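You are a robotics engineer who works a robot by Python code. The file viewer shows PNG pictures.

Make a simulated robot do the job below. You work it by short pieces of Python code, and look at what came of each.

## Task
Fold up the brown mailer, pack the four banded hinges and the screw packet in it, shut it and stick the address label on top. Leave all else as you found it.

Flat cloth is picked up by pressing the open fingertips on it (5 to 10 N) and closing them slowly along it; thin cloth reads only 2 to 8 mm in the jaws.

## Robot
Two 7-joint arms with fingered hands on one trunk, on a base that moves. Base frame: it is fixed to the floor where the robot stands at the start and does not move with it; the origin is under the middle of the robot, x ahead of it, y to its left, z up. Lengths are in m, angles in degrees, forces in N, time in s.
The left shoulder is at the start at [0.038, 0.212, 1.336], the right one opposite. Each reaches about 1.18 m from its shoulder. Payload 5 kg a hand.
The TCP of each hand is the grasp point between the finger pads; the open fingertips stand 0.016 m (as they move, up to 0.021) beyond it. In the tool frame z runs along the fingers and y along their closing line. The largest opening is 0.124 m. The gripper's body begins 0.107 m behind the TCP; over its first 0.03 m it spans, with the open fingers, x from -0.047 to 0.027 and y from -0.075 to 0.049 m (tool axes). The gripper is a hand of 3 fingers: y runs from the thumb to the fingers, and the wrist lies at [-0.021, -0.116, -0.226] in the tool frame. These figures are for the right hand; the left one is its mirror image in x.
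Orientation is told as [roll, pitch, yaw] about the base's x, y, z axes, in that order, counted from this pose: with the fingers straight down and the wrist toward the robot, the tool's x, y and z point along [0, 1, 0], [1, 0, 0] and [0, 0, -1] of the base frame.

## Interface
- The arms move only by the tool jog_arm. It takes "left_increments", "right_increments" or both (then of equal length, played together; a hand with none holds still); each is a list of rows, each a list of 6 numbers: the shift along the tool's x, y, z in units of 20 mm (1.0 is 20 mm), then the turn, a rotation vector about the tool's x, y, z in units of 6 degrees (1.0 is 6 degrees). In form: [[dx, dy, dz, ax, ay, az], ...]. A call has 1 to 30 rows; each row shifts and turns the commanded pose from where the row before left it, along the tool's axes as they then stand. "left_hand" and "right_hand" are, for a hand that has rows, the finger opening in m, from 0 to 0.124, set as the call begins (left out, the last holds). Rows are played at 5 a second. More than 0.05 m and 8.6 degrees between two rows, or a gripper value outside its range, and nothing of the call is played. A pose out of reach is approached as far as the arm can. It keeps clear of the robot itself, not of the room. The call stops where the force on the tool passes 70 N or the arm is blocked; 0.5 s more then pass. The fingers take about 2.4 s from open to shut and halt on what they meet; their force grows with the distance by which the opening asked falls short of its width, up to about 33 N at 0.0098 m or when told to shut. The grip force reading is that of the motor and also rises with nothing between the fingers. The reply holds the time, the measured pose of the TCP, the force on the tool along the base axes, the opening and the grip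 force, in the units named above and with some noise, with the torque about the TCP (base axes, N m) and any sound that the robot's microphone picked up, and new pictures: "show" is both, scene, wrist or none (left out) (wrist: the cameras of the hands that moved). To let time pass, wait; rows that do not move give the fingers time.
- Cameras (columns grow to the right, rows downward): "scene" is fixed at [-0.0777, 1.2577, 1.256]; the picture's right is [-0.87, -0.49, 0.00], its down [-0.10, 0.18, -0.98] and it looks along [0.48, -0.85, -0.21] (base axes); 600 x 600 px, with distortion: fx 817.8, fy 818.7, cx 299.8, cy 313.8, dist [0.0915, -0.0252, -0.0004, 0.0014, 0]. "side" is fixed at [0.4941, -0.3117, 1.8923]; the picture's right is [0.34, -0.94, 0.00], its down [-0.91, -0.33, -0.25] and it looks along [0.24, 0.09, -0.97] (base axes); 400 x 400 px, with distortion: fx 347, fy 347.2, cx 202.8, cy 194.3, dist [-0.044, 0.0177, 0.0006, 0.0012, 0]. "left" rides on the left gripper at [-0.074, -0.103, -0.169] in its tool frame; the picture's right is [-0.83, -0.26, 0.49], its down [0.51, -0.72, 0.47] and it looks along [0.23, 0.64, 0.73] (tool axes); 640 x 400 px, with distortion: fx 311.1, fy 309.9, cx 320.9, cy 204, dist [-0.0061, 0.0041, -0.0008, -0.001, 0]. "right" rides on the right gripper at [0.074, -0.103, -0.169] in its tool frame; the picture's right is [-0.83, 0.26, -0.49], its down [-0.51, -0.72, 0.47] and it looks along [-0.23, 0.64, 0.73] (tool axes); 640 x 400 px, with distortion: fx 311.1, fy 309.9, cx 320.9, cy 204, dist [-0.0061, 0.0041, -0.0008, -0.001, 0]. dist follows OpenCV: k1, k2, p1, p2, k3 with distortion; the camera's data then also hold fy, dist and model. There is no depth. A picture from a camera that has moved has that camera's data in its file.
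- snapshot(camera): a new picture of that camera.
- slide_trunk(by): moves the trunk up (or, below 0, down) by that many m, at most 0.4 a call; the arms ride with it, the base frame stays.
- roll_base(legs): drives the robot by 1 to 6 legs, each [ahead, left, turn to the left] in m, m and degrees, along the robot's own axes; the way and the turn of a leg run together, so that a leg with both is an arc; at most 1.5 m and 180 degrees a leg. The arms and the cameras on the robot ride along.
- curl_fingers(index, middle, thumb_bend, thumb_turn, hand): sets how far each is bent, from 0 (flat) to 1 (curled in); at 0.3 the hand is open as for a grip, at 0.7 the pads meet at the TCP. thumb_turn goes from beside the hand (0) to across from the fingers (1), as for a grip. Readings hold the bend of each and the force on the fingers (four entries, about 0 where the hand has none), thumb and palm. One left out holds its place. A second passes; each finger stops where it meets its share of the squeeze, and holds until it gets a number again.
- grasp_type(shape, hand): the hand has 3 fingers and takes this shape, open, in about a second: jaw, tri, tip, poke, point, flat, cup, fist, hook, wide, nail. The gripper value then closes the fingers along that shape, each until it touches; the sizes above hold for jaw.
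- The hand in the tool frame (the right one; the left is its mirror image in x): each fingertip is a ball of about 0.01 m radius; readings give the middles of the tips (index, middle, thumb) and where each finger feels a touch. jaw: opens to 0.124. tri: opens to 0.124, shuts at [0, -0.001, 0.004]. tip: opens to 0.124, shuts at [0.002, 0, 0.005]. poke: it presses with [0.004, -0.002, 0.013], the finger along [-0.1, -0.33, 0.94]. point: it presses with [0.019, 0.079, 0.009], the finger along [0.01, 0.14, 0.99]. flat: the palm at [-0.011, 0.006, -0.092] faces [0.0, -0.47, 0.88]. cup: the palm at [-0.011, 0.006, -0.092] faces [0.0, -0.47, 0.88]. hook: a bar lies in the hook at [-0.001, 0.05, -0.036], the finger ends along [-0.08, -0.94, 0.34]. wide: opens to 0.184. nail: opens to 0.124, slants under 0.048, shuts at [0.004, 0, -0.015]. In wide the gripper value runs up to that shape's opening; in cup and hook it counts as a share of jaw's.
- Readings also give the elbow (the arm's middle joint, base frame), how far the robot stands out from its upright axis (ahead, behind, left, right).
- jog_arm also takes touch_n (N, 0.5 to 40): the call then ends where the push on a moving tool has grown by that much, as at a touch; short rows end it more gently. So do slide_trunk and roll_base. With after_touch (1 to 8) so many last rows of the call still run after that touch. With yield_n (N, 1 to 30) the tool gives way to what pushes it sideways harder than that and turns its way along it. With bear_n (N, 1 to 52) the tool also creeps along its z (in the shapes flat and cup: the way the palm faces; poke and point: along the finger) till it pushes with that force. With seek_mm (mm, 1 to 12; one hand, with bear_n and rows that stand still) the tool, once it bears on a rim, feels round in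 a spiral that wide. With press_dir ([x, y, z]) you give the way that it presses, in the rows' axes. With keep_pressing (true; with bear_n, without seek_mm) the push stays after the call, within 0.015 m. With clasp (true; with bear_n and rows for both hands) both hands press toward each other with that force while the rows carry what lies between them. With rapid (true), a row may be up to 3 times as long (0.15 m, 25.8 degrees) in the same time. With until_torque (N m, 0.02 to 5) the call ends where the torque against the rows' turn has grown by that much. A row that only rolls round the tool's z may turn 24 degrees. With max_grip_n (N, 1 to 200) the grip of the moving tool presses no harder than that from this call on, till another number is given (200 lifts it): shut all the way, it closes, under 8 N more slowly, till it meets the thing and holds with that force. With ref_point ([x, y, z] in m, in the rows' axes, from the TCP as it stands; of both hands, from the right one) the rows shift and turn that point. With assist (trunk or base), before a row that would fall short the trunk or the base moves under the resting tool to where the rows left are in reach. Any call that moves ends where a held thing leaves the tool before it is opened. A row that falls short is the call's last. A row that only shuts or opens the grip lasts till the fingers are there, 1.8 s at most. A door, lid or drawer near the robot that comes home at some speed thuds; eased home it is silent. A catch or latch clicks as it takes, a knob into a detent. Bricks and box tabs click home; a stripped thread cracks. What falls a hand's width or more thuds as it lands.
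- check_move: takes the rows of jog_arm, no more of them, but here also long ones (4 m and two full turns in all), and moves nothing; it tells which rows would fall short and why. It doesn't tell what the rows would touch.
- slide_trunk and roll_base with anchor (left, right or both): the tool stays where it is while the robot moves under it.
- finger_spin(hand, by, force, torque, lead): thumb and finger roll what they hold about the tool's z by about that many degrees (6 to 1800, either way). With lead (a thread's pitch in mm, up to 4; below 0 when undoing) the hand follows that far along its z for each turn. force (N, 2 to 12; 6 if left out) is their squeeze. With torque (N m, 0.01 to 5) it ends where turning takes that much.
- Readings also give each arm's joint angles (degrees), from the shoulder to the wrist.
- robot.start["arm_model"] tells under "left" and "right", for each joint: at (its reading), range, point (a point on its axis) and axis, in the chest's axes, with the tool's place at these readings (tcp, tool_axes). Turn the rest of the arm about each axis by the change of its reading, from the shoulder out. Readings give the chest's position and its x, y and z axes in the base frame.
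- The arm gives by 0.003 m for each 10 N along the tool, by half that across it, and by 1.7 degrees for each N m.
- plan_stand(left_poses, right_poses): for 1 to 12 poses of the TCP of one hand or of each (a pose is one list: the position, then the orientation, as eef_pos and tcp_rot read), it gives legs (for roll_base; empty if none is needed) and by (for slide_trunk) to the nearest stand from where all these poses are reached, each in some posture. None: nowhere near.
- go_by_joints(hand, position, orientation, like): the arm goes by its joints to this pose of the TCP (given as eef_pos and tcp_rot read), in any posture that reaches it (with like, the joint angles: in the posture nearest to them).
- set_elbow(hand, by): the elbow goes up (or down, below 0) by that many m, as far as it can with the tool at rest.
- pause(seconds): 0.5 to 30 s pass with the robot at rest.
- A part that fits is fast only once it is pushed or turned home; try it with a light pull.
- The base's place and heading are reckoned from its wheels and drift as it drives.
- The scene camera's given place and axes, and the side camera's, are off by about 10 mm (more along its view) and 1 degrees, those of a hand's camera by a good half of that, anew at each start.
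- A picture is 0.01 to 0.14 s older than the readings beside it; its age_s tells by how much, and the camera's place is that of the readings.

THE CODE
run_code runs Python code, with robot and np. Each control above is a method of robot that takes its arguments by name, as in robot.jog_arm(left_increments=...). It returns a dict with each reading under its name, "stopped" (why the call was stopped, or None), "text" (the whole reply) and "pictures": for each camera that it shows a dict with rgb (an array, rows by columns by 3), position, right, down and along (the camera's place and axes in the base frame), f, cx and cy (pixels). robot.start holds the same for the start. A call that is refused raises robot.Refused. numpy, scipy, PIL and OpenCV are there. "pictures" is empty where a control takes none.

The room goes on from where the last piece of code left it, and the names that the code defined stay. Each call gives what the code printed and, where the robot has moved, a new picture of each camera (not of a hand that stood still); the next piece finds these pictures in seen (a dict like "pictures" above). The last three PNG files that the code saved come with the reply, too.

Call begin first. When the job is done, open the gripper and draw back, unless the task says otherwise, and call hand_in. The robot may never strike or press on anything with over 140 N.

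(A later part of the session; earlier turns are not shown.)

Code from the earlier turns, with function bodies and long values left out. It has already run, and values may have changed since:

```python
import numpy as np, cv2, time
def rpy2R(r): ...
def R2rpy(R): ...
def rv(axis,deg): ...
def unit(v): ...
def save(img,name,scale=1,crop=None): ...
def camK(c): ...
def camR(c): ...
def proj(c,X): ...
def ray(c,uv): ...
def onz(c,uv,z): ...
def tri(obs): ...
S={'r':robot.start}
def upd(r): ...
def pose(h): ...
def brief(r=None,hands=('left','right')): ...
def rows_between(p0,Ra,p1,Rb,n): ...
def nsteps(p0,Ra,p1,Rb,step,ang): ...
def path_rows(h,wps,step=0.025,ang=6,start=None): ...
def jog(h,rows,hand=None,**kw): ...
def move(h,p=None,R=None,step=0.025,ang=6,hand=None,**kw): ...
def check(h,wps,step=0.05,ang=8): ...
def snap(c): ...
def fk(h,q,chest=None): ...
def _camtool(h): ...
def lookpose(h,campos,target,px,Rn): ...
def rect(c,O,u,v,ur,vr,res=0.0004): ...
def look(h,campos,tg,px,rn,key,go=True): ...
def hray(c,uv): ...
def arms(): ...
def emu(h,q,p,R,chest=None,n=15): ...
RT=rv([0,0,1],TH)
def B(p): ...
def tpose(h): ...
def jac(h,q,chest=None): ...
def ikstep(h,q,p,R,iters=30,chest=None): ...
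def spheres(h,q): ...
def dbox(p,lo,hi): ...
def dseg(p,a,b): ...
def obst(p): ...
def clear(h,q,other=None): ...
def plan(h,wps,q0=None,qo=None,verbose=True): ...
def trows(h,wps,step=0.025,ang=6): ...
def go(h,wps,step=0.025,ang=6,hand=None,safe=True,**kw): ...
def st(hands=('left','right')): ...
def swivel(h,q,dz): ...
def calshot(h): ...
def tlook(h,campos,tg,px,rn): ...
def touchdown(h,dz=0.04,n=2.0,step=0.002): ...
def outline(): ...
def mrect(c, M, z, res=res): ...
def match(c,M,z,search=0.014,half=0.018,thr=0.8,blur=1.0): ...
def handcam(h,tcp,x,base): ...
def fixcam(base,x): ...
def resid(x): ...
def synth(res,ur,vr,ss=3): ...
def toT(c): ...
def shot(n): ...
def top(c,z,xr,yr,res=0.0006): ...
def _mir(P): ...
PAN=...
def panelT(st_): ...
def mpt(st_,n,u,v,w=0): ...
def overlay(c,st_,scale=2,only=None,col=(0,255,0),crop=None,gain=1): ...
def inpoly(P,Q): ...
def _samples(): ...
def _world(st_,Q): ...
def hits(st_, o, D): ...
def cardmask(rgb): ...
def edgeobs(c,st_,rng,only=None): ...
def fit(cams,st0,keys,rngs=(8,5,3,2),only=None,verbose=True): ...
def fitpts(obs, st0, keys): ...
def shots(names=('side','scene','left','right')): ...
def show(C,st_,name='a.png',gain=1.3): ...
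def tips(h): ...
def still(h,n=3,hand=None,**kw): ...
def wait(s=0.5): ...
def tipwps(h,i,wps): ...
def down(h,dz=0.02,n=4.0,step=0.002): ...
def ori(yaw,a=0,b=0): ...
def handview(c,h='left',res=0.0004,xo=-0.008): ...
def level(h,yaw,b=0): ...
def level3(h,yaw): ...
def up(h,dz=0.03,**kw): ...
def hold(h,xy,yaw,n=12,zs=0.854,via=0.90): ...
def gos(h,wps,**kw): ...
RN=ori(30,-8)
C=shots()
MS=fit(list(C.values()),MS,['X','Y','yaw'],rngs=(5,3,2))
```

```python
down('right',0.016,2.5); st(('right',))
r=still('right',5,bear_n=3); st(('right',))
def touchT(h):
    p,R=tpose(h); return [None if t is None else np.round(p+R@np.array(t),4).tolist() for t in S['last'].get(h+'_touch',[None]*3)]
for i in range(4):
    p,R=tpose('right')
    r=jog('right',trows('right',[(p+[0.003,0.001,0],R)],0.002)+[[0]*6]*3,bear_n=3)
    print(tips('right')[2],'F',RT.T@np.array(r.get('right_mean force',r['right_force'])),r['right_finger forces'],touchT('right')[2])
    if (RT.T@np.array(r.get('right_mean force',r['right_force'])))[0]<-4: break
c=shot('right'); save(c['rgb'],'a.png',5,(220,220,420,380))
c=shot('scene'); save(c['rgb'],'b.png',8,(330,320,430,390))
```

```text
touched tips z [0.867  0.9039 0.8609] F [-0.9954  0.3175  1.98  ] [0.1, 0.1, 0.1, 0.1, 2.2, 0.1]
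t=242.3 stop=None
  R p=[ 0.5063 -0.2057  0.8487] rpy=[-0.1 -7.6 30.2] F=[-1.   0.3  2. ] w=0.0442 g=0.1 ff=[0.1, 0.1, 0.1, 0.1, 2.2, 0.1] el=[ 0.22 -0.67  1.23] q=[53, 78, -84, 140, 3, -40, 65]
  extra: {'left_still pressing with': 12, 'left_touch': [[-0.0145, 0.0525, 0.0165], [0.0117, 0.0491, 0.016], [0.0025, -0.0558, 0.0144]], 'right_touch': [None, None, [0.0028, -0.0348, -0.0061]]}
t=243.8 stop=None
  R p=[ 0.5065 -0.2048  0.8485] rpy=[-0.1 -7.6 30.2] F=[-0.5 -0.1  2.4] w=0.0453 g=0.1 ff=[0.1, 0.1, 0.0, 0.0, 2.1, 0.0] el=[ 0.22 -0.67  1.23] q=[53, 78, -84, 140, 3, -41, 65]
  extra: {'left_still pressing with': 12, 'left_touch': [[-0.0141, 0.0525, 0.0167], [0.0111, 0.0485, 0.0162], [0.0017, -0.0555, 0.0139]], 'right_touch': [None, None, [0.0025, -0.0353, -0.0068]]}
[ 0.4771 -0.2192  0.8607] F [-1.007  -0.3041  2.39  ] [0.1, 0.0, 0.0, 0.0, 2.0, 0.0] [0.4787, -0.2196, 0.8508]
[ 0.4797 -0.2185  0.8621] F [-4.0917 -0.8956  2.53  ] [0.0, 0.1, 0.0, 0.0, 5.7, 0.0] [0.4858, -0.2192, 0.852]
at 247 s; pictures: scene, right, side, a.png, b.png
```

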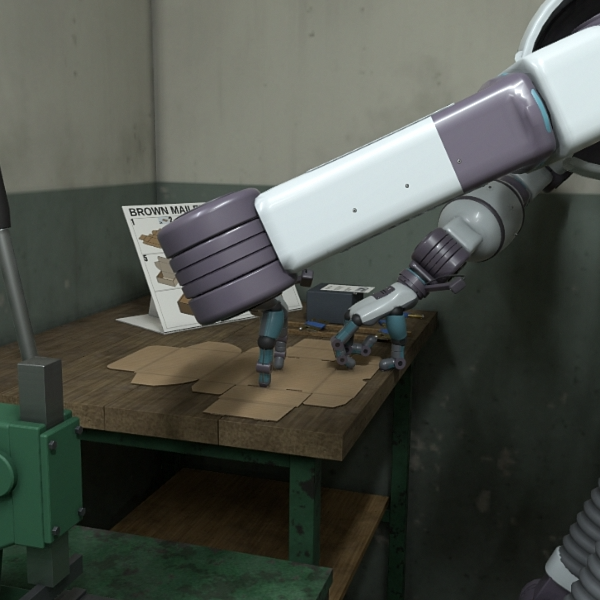

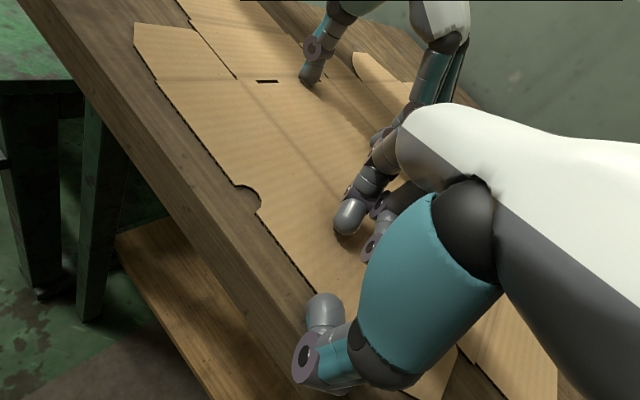

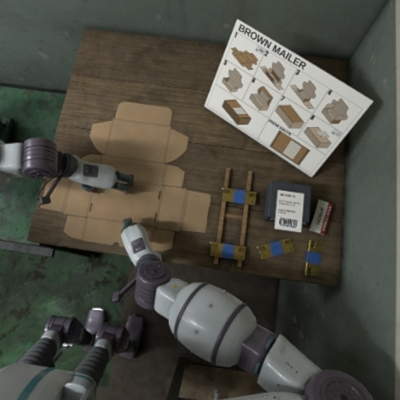

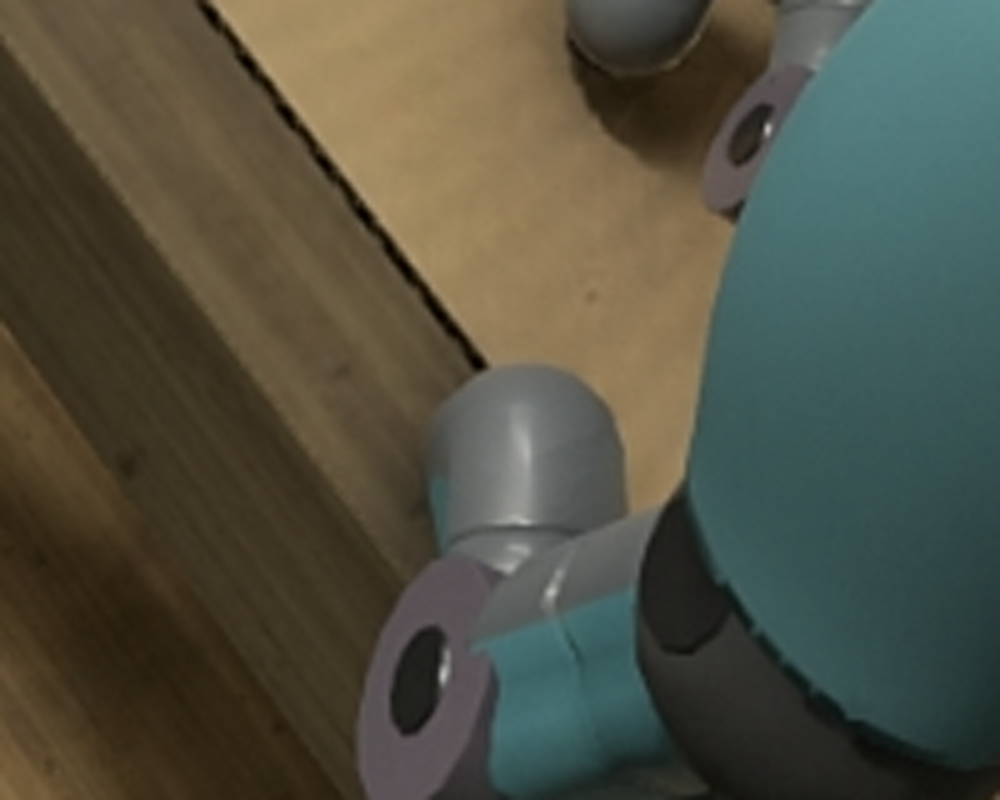

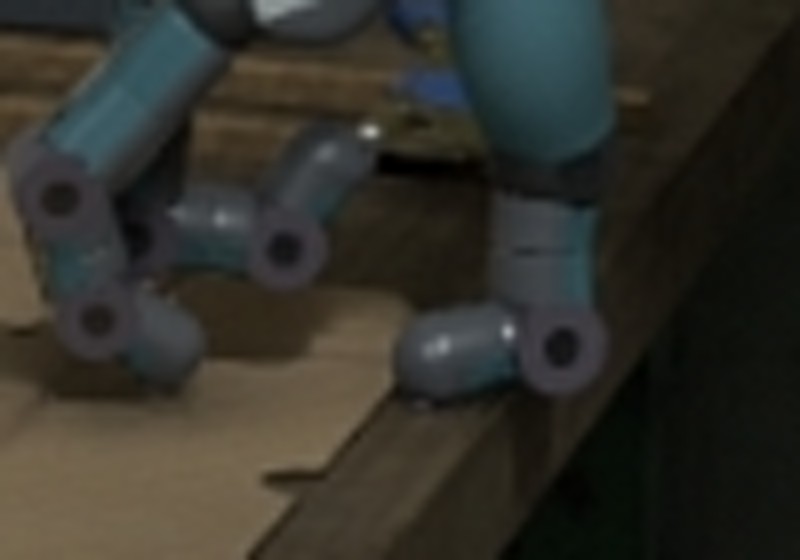

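```python
t=tips('right')[2]
go('right',tipwps('right',2,[(t+[-0.005,0,0.008],RN)]))
upd(robot.curl_fingers(index=0.93,hand='right')); wait(); print(S['r']['right_fingertips'],S['r']['right_bend'])
RN=ori(25,8)
go('right',tipwps('right',2,[([0.476,-0.22,0.869],RN)]))
down('right',0.016,2.5); r=still('right',6,bear_n=5); print(tips('right')[2],touchT('right')[2])
def mf(h): 
    r=S['last']; return np.round(RT.T@np.array(r.get(h+'_mean force',r[h+'_force'])),1)
for i in range(6):
    p,R=tpose('right')
    r=jog('right',trows('right',[(p+[0.002,0.0005,0],R)],0.002)+[[0]*6]*3,bear_n=5)
    print(tips('right')[2],'F',mf('right'),r['right_finger forces'],touchT('right')[2],r['stopped'])
    if mf('right')[0]<-5.5: break
c=shot('right'); save(c['rgb'],'a.png',5,(220,220,420,380))
c=shot('scene'); save(c['rgb'],'b.png',8,(330,320,430,390))
```

```text
[[0.0083, -0.016, -0.054], [-0.0133, -0.0042, -0.0562], [0.0031, -0.033, -0.0163]] [0.93, 0.93, 0.46, 1.0]
touched tips z [0.8974 0.898  0.8626] F [-0.2216  0.2525  0.1   ] [0.0, 0.1, 0.0, 0.1, 1.0, 0.0]
[ 0.4764 -0.2204  0.8617] [0.4835, -0.2224, 0.8494]
[ 0.4771 -0.221   0.8622] F [-1.9 -0.3  5.1] [0.0, 0.0, 0.0, 0.1, 7.2, 0.1] [0.4847, -0.2223, 0.8505] None
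[ 0.4792 -0.2204  0.862 ] F [-1.6 -0.7  5.7] [0.0, 0.1, 0.0, 0.0, 4.6, 0.1] [0.4867, -0.2235, 0.8505] None
[ 0.4804 -0.2203  0.8618] F [-1.7 -0.6  5.4] [0.1, 0.1, 0.0, 0.0, 6.1, 0.0] [0.4891, -0.2218, 0.8496] None
[ 0.4814 -0.222   0.8618] F [-2.6 -0.9  5.5] [0.0, 0.0, 0.0, 0.0, 6.2, 0.0] [0.4898, -0.2227, 0.8511] None
[ 0.4828 -0.22    0.8612] F [-5.3 -1.9  6.8] [0.0, 0.0, 0.1, 0.0, 10.6, 0.1] [0.4902, -0.2213, 0.8503] None
[ 0.4825 -0.2193  0.8617] F [-7.1 -2.9  7. ] [0.0, 0.0, 0.0, 0.0, 13.3, 0.0] [0.4895, -0.2214, 0.851] None
at 262 s; pictures: scene, right, side, a.png, b.png
```

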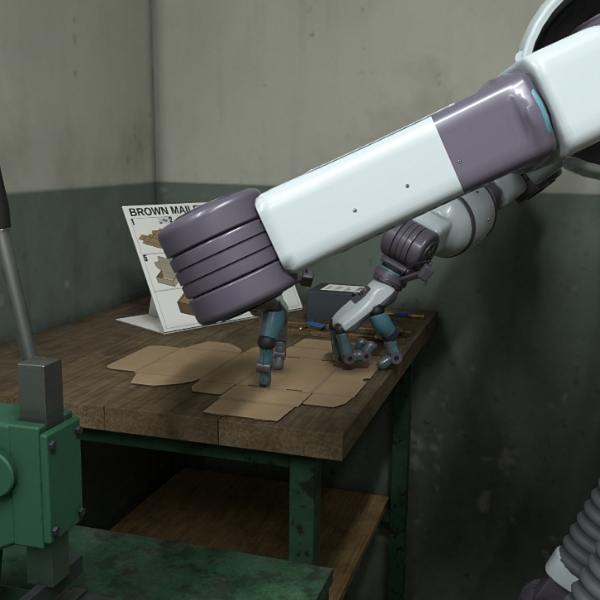

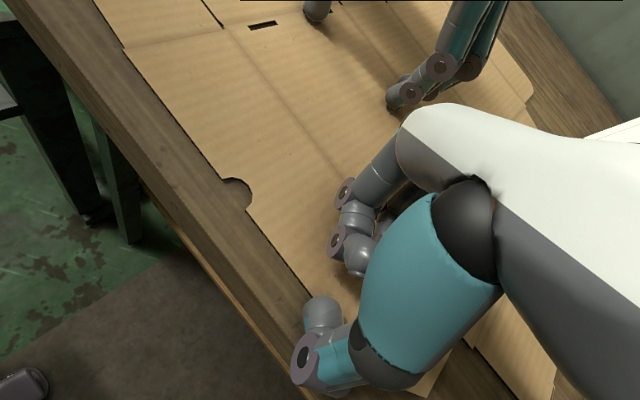

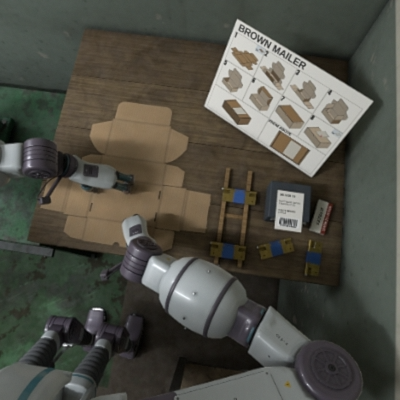

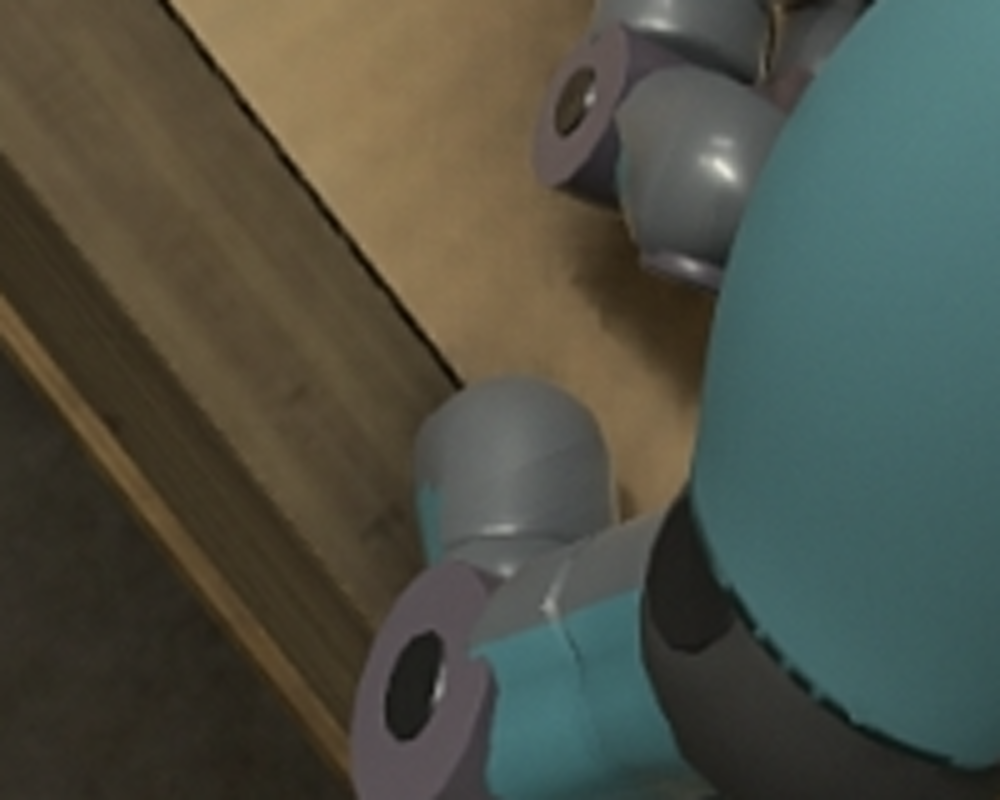

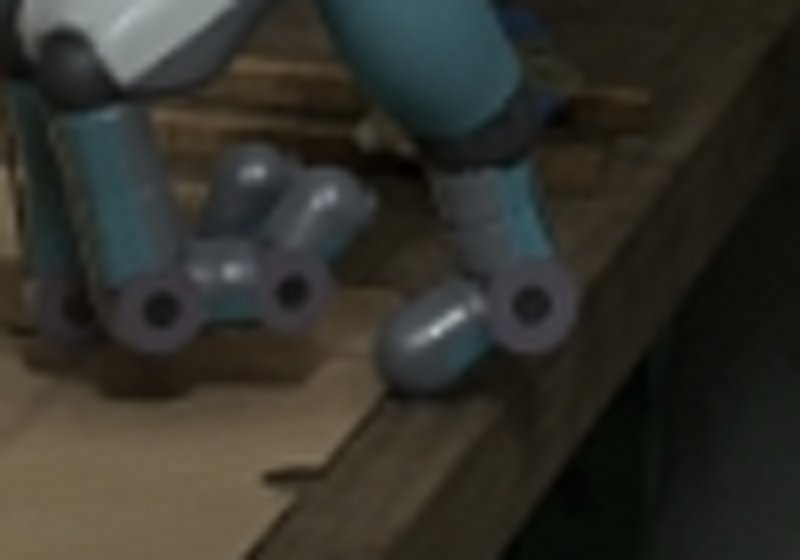

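```python
p,R=tpose('right')
r=jog('right',trows('right',[(p+[0.0005,0,0.014],R)],0.002)+[[0]*6]*3); print(tips('right')[2],'F',mf('right'),r['right_finger forces'],touchT('right')[2],r['stopped'])
c=shot('right'); save(c['rgb'],'a.png',3,(100,100,420,380))
c=shot('scene'); save(c['rgb'],'b.png',8,(300,320,430,410))
```

```text
[ 0.4838 -0.219   0.8697] F [-2.  -1.1 -1.8] [0.1, 0.1, 0.0, 0.0, 5.1, 0.0] [0.4897, -0.2208, 0.8589] None
at 264 s; pictures: scene, right, side, a.png, b.png
```

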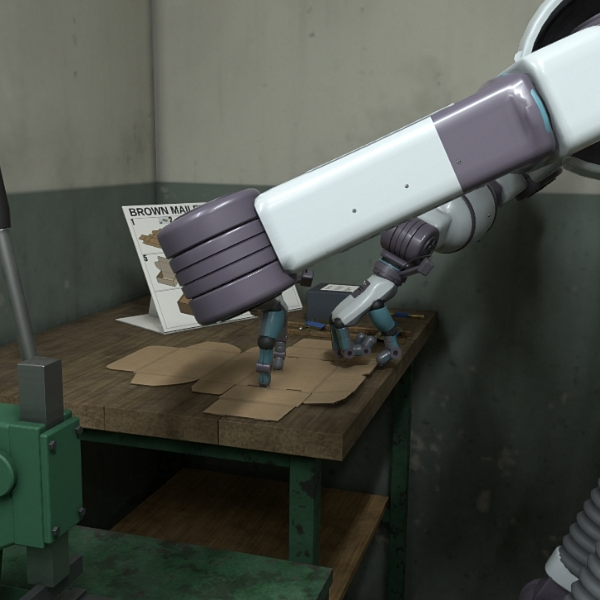

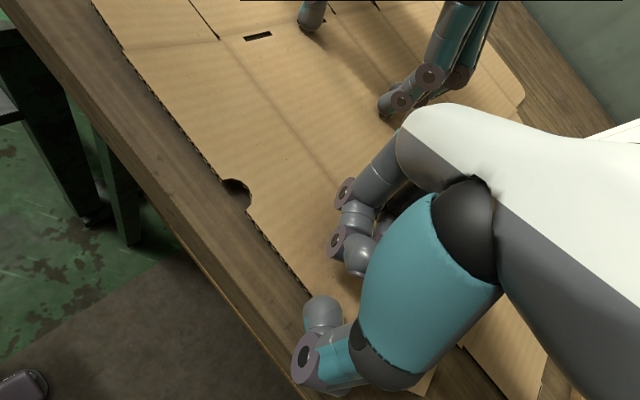

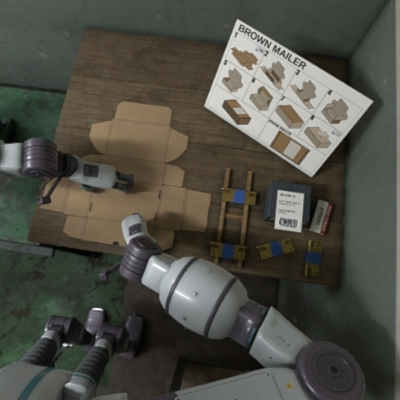

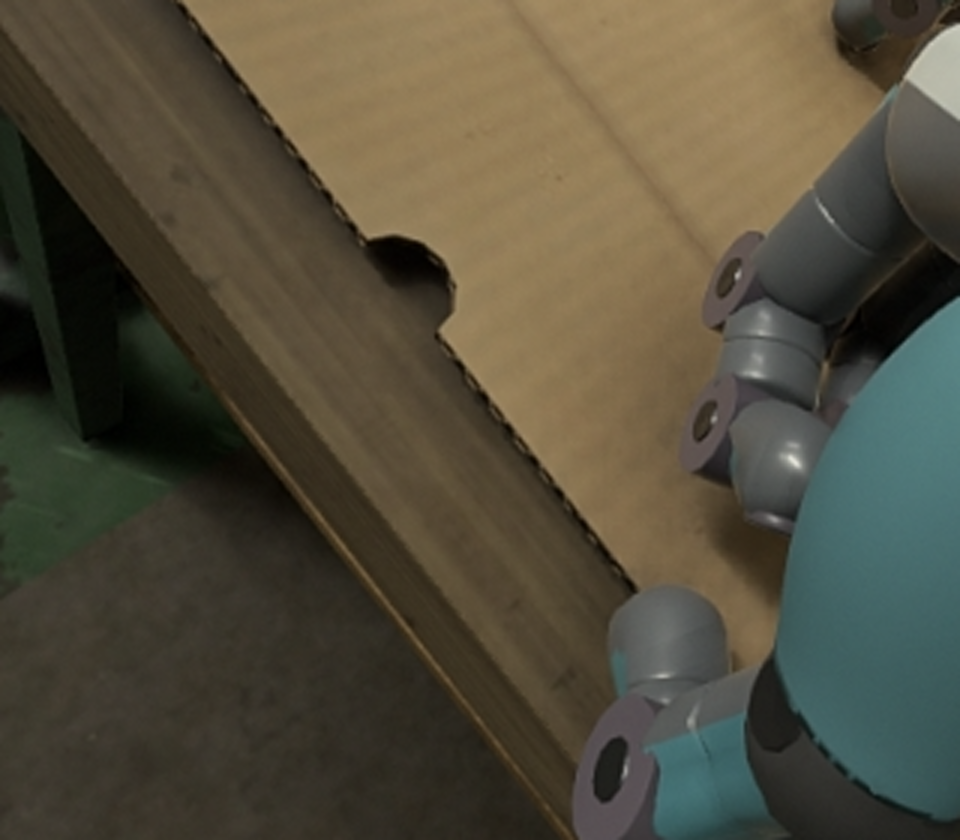

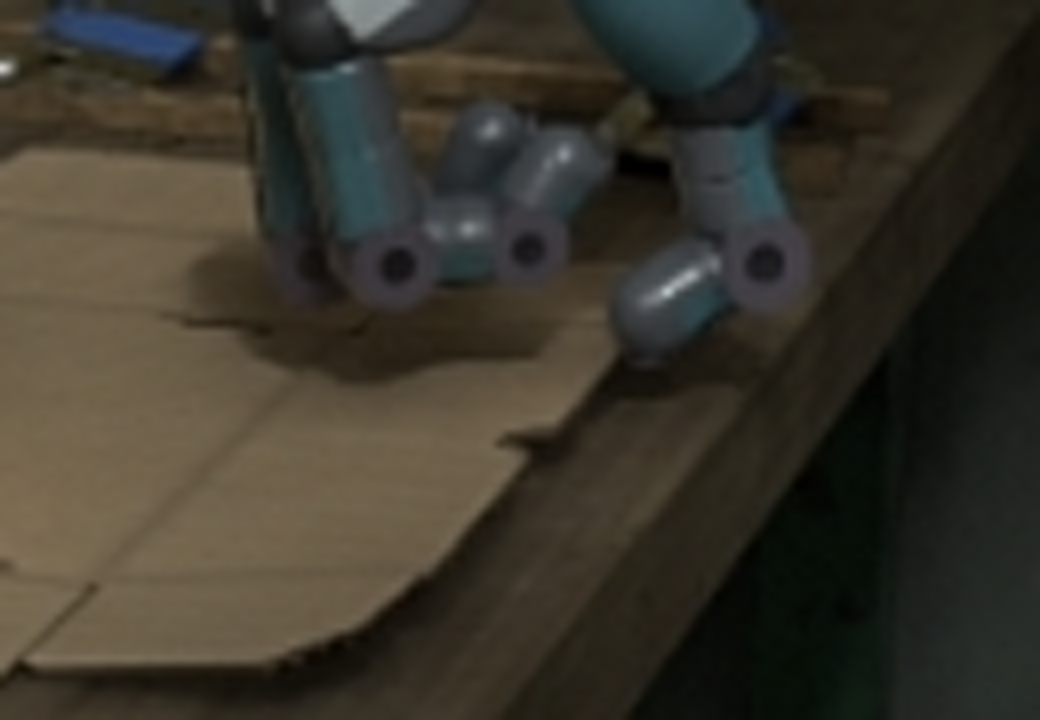

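```python
def crease(st_,n):
    par,hp,d,P=PAN[n]; R,t=panelT(st_)[par]
    return R@np.array([hp[0],hp[1],-0.001])+t, R@np.cross([d[0],d[1],0],[0,0,1])
def arc(h,c0,ax,deg,n=None,rot=1.0,start=None,ref=None):
    p,R=start if start is not None else tpose(h); n=n or max(1,int(abs(deg)/3)); out=[]
    off=np.zeros(3) if ref is None else np.array(ref); q=p+R@off
    for i in range(1,n+1):
        Q=rv(ax,deg*i/n); Rn=rv(ax,deg*rot*i/n)@R; out.append((c0+Q@(q-c0)-Rn@off,Rn))
    return out
c0,ax=crease(MS,'front'); print(c0,ax)
plan('right',arc('right',c0,ax,35))
for i in range(5):
    r=jog('right',trows('right',arc('right',c0,ax,7))+[[0]*6]*4); F=mf('right'); tc=touchT('right')[2]
    print(tips('right')[2],'F',F,r['right_finger forces'],tc,'torque %.3f'%(np.cross(np.array(tc)-c0,-F)@ax) if tc else None,r['stopped'])
    if tc is None or np.linalg.norm(F)>9: break
C=shots(); MS=fit(list(C.values()),{**MS,'front':38},['X','Y','yaw','front','fearL','fearR']); show(C,MS)
```

```text
[ 0.5627 -0.1366  0.853 ] [0.0129 0.9999 0.    ]
plan right: err 0.0000 room 0.060 ('palm', 'table') other 0.052 ('palm', 'palm') jmarg 7(j4) q=[72, 63, -81, 121, 80, -74, 34] elbow=[ 0.35 -0.62  1.2 ]
[ 0.4871 -0.2194  0.8799] F [-3.2 -1.7 -1.9] [0.1, 0.1, 0.1, 0.0, 6.4, 0.1] [0.4924, -0.2211, 0.8686] torque 0.181 None
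[ 0.4906 -0.2191  0.8906] F [-2.8 -1.7 -2.3] [0.0, 0.1, 0.0, 0.0, 7.0, 0.0] [0.4939, -0.2213, 0.8791] torque 0.228 None
[ 0.496  -0.2196  0.8973] F [-3.6 -2.4 -2.4] [0.1, 0.0, 0.0, 0.0, 7.5, 0.0] [0.4978, -0.2235, 0.8852] torque 0.268 None
[ 0.5017 -0.2193  0.9044] F [-3.5 -2.3 -2.3] [0.1, 0.0, 0.0, 0.0, 5.8, 0.0] [0.5021, -0.2218, 0.8925] torque 0.274 None
[ 0.5091 -0.221   0.9113] F [-2.6 -1.5 -2.5] [0.1, 0.0, 0.1, 0.0, 3.9, 0.0] [0.509, -0.2232, 0.8994] torque 0.251 None
fit {'X': 0.6313, 'Y': -0.1382, 'yaw': 0.6, 'front': 38.8, 'fearL': 0.8, 'fearR': -8.5} n [228, 479, 93, 81] med 0.44
at 272 s; pictures: scene, right, side, a.png
```

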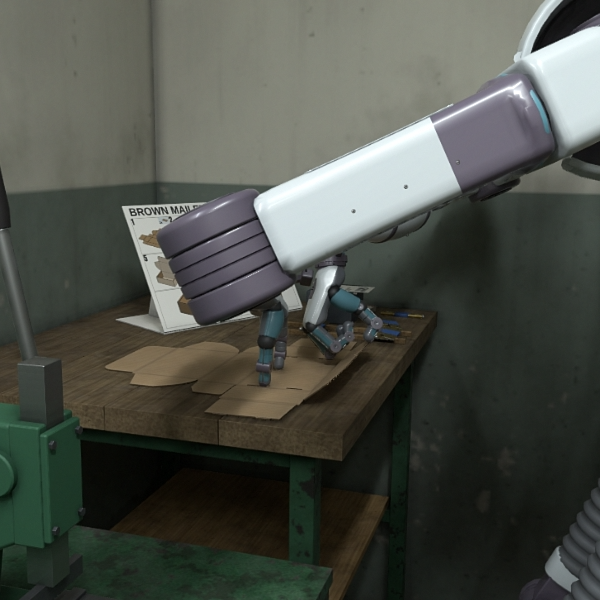

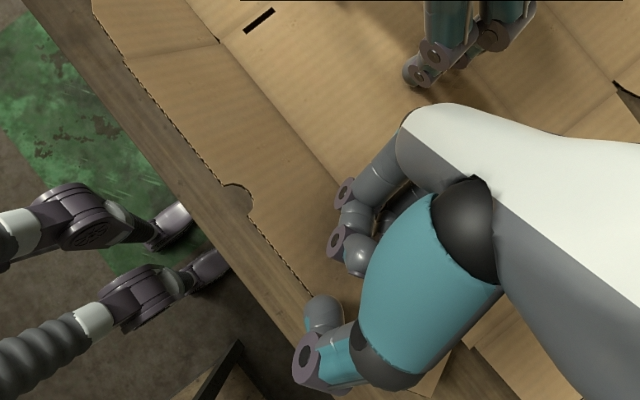

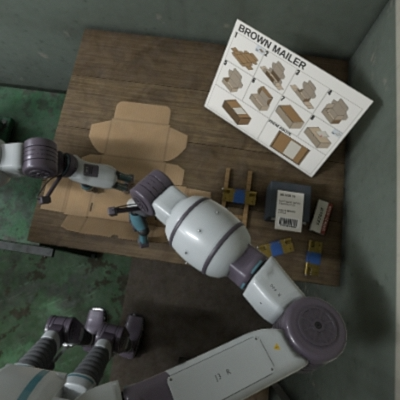

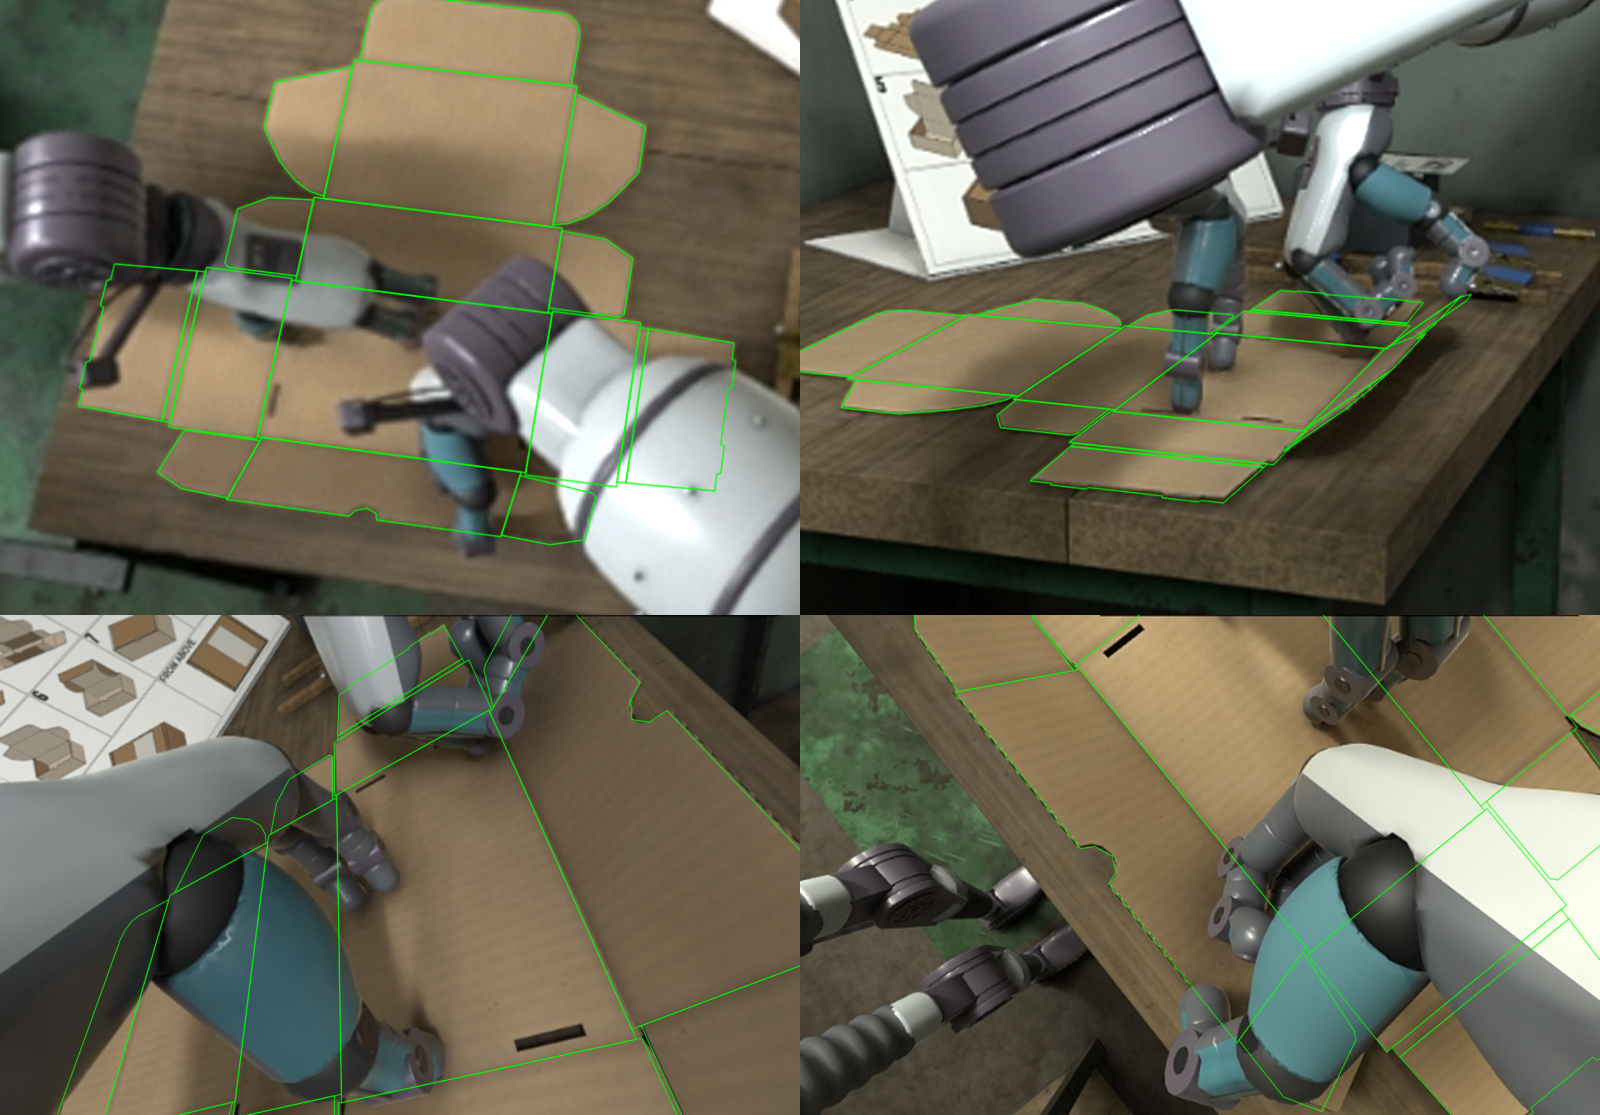

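```python
r=still('left',5,bear_n=20,keep_pressing=True)
c0,ax=crease(MS,'front')
for i in range(4):
    r=jog('right',trows('right',arc('right',c0,ax,-5))+[[0]*6]*5); F=mf('right'); tc=touchT('right')[2]
    C=shots(('left','right')); M_=fit(list(C.values()),{**MS,'front':MS['front']-5*(i+1),'fearR':0},['X','Y','yaw','front'],rngs=(8,4,2))
    print(tips('right')[2],'F',F,r['right_finger forces'],tc,'torque %.3f'%(np.cross(np.array(tc)-c0,-F)@ax) if tc else None,r['stopped'])
    if tc is None or np.linalg.norm(F)<0.7: break
MS=M_
```

```text
fit {'X': 0.6315, 'Y': -0.1372, 'yaw': 0.7, 'front': 19.2} n [53, 48] med 0.48
[ 0.5072 -0.2189  0.908 ] F [-0.  -0.   0.2] [0.1, 0.0, 0.0, 0.0, 0.1, 0.0] None None None
at 275 s; pictures: scene, right, side
```

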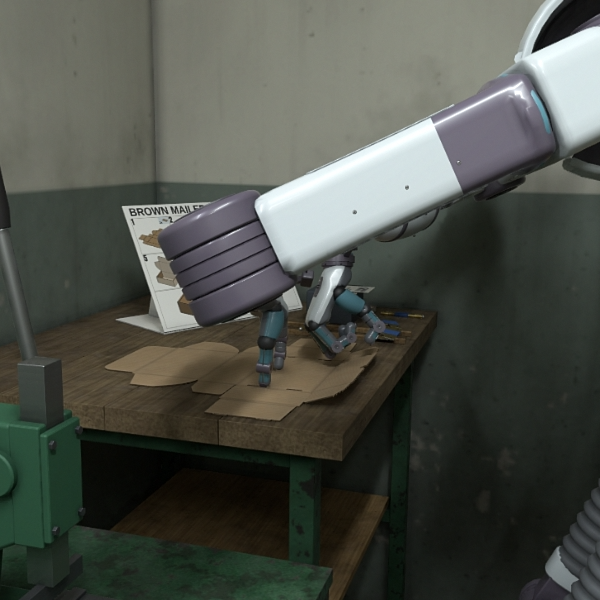

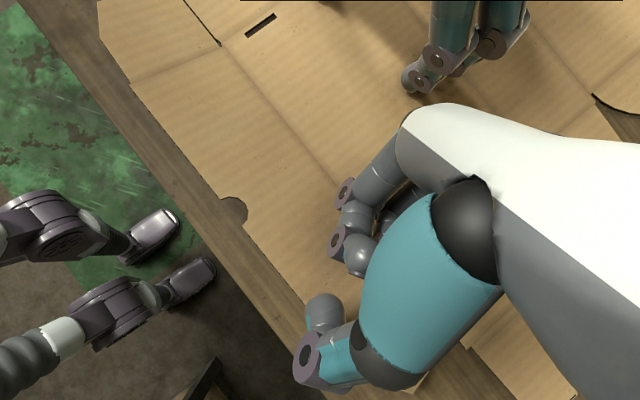

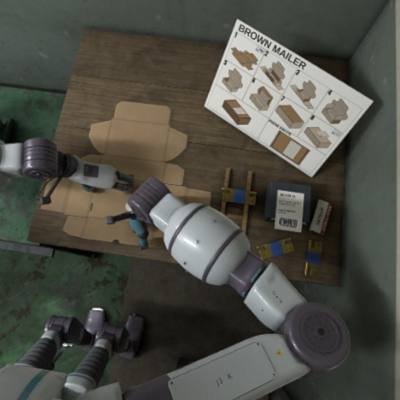

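```python
RN=ori(25,-8)
t=tips('right')[2]
gos('right',tipwps('right',2,[(t+[-0.03,0,0.0],ori(25,10)),([0.468,-0.21,0.885],RN),([0.468,-0.21,0.8645],RN)]),step=0.01); print(tips('right')[2],mf('right'))
c0,ax=crease(MS,'front')
def wallpt(st_,n,ang,r,v,off=0.0115):
    # centre of a fingertip that touches the outer face of panel n, folded to ang, at r from the crease and v along it
    par,hp,d,P=PAN[n]; s2={**st_,n:ang}; d=np.array(d,float); al=np.array([-d[1],d[0]]) if False else np.array([abs(d[1]),abs(d[0])])
    q=np.array(hp)+d*r+al*v
    return mpt(s2,n,q[0],q[1],-off)
def push_log(h,i,wps,c0,ax,fmax=12,step=0.004):
    for w in wps:
        r=jog(h,trows(h,tipwps(h,i,w),step,3)+[[0]*6]*4); F=mf(h); tc=touchT(h)
        print(np.round(tips(h)[i],4),'F',F,r[h+'_finger forces'],'tq %.3f'%(np.cross(np.array(tc[i])-c0,-F)@ax) if tc[i] else None,r['stopped'] or '')
        if np.linalg.norm(F)>fmax or r['stopped']: print('halt'); return False
    return True
v=-0.21-MS['Y']
wp=[[(wallpt(MS,'front',a,0.058,v),RN) for a in np.linspace(a0,a1,4)[1:]] for a0,a1 in [(20,22),(22,40),(40,55),(55,70),(70,85),(85,100)]]
plan('right',tipwps('right',2,sum(wp,[])))
push_log('right',2,wp,c0,ax)
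C=shots(); M_=fit(list(C.values()),{**MS,'front':97,'fearR':0},['X','Y','yaw','front']); show(C,M_)
```

```text
[ 0.4695 -0.2096  0.8622] [ 0.5  0.1 -0.6]
plan right: err 0.0001 room 0.058 ('upper', 'rack') other 0.059 ('palm', 'palm') jmarg 5(j4) q=[63, 73, -80, 136, 20, -46, 59] elbow=[ 0.27 -0.65  1.23]
[ 0.507  -0.2119  0.8649] F [-0.4  0.1 -0.9] [0.0, 0.1, 0.0, 0.0, 1.0, 0.1] tq 0.058 
[ 0.5142 -0.2121  0.8792] F [-0.7  0.5 -4. ] [0.0, 0.1, 0.0, 0.0, 3.4, 0.0] tq 0.210 
[ 0.5246 -0.2104  0.8936] F [-1.7 -0.6 -4.5] [0.1, 0.1, 0.0, 0.1, 3.9, 0.1] tq 0.237 
[ 0.537  -0.2136  0.9055] F [-2.7 -0.6 -3.4] [0.0, 0.0, 0.1, 0.0, 3.6, 0.0] tq 0.225 
[ 0.5489 -0.2099  0.9116] F [-3.  -0.9 -1.9] [0.0, 0.0, 0.0, 0.1, 2.9, 0.0] tq 0.199 
[ 0.5636 -0.2089  0.9139] F [-3.8 -1.  -0.6] [0.0, 0.0, 0.1, 0.0, 3.5, 0.0] tq 0.190 
fit {'X': 0.6322, 'Y': -0.1386, 'yaw': 1.1, 'front': 98.0} n [259, 461, 122, 165] med 0.39
at 294 s; pictures: scene, right, side, a.png
```

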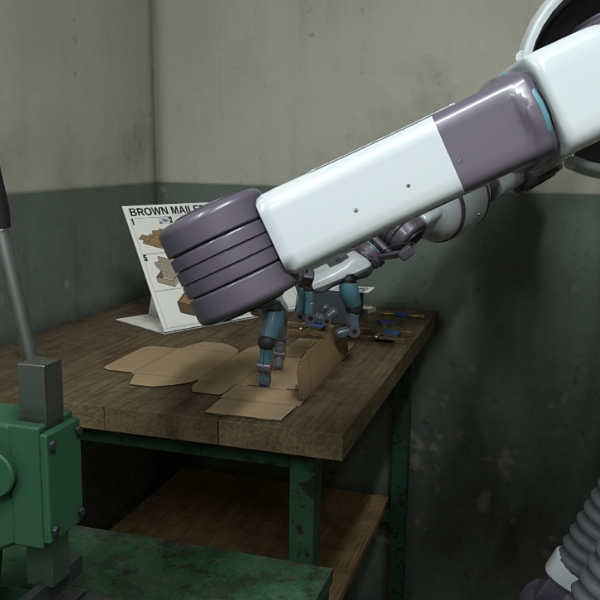

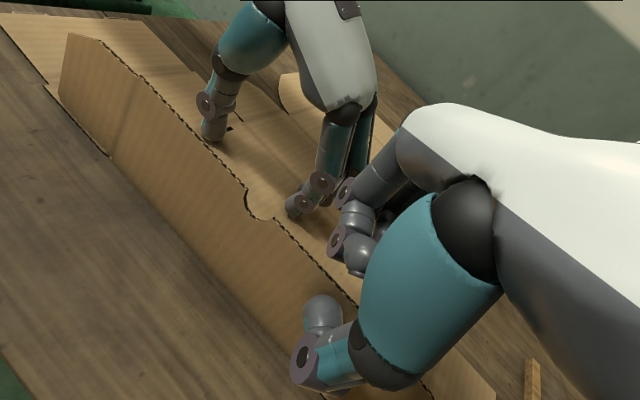

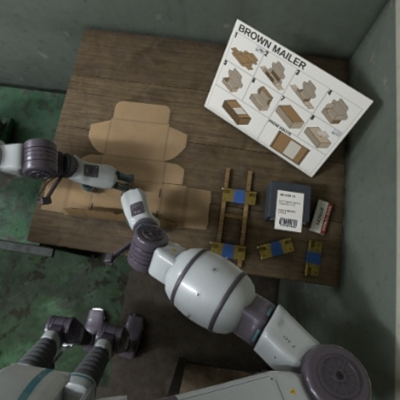

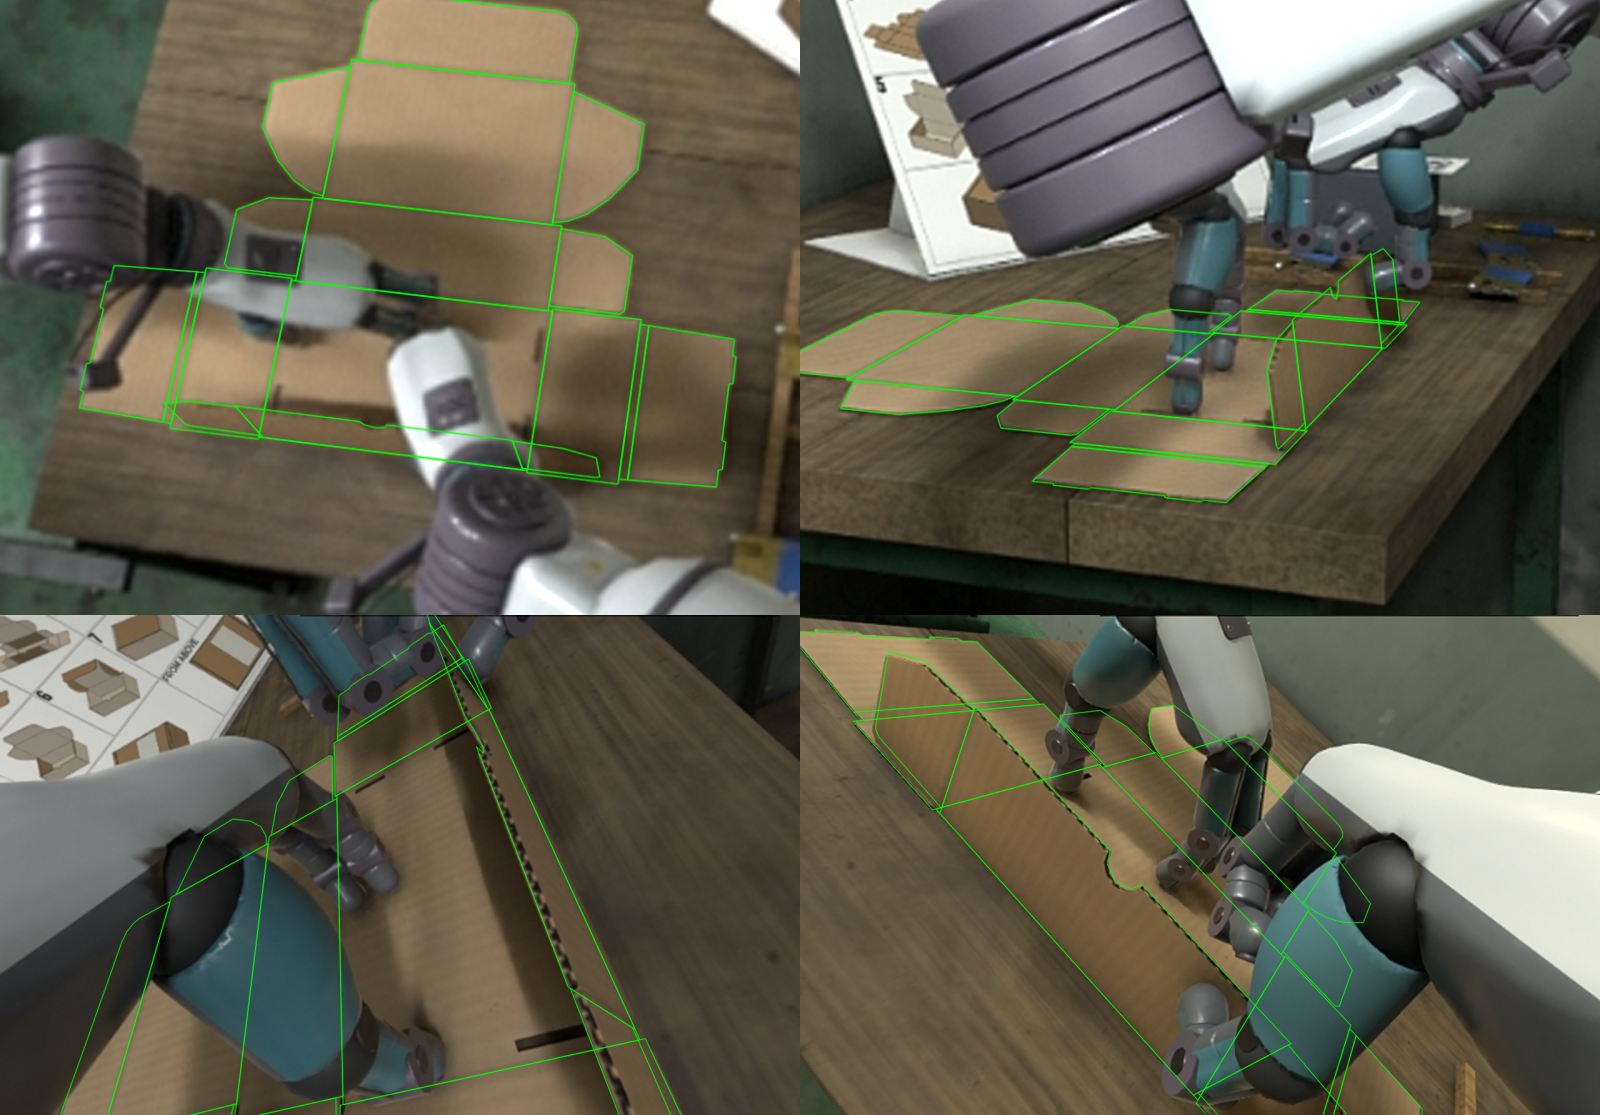

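```python
MS=M_; c0,ax=crease(MS,'front')
wp=[[(wallpt(MS,'front',a,0.058,-0.085),RN) for a in np.linspace(a0,a1,3)[1:]] for a0,a1 in [(98,90),(90,82),(82,74),(74,60)]]
push_log('right',2,wp,c0,ax)
C=shots(); M_=fit(list(C.values()),{**MS,'front':78},['X','Y','yaw','front'])
wait(8)
C=shots(); M_=fit(list(C.values()),M_,['X','Y','yaw','front'],rngs=(5,3,2))
```

```text
[ 0.5591 -0.2256  0.9146] F [-2.1  0.4  0.7] [0.0, 0.1, 0.0, 0.0, 2.0, 0.0] tq 0.106 
[ 0.5481 -0.227   0.9089] F [-1.4 -0.1  0.2] [0.0, 0.0, 0.0, 0.0, 1.4, 0.0] tq 0.078 
[ 0.5411 -0.2235  0.9054] F [-0.8 -0.5  0. ] [0.1, 0.1, 0.0, 0.1, 0.6, 0.0] tq 0.044 
[ 0.5294 -0.2266  0.8992] F [ 0.  -0.2  0.2] [0.0, 0.1, 0.1, 0.0, 0.0, 0.0] None 
fit {'X': 0.6323, 'Y': -0.1389, 'yaw': 1.2, 'front': 73.2} n [245, 484, 84, 150] med 0.40
fit {'X': 0.6323, 'Y': -0.1387, 'yaw': 1.1, 'front': 66.6} n [246, 502, 99, 192] med 0.41
at 309 s; pictures: scene, right, side
```

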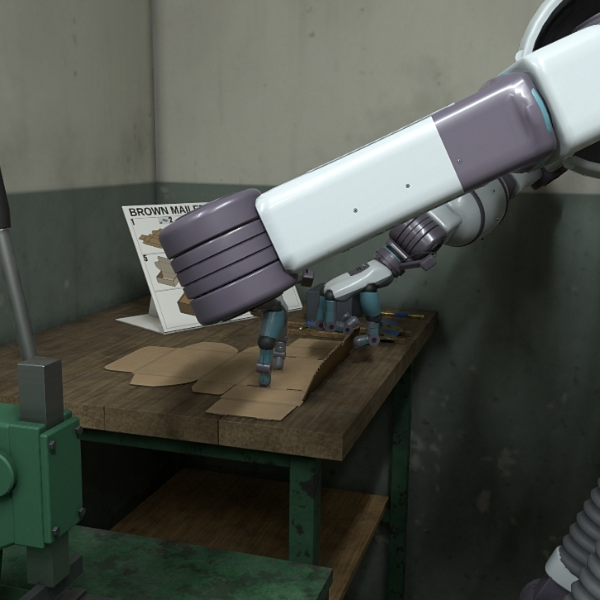

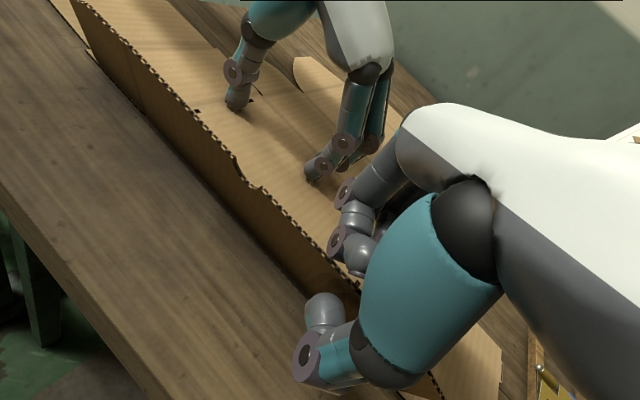

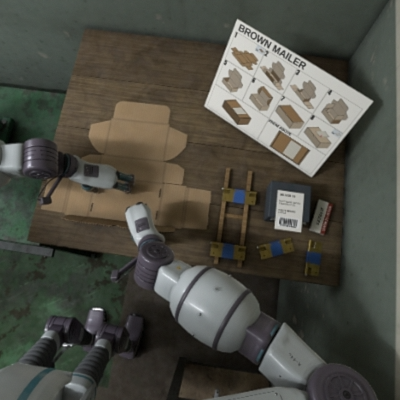

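```python
go('right',tipwps('right',2,[(wallpt(MS,'front',35,0.062,-0.085)+[-0.01,0,0],RN)]),step=0.008)
for dt in (5,10,20,30):
    wait(dt); C=shots(); print(S['r']['t'],end=' '); M_=fit(list(C.values()),M_,['X','Y','yaw','front'],rngs=(8,5,3,2))
```

```text
315.8 fit {'X': 0.6309, 'Y': -0.1397, 'yaw': 1.4, 'front': 74.7} n [243, 437, 89, 174] med 0.50
325.8 fit {'X': 0.631, 'Y': -0.1393, 'yaw': 1.2, 'front': 73.4} n [239, 432, 93, 176] med 0.50
345.8 fit {'X': 0.6308, 'Y': -0.1393, 'yaw': 1.2, 'front': 73.9} n [239, 427, 93, 177] med 0.50
375.8 fit {'X': 0.631, 'Y': -0.1392, 'yaw': 1.3, 'front': 75.0} n [239, 431, 96, 171] med 0.49
at 376 s; pictures: scene, right, side
```

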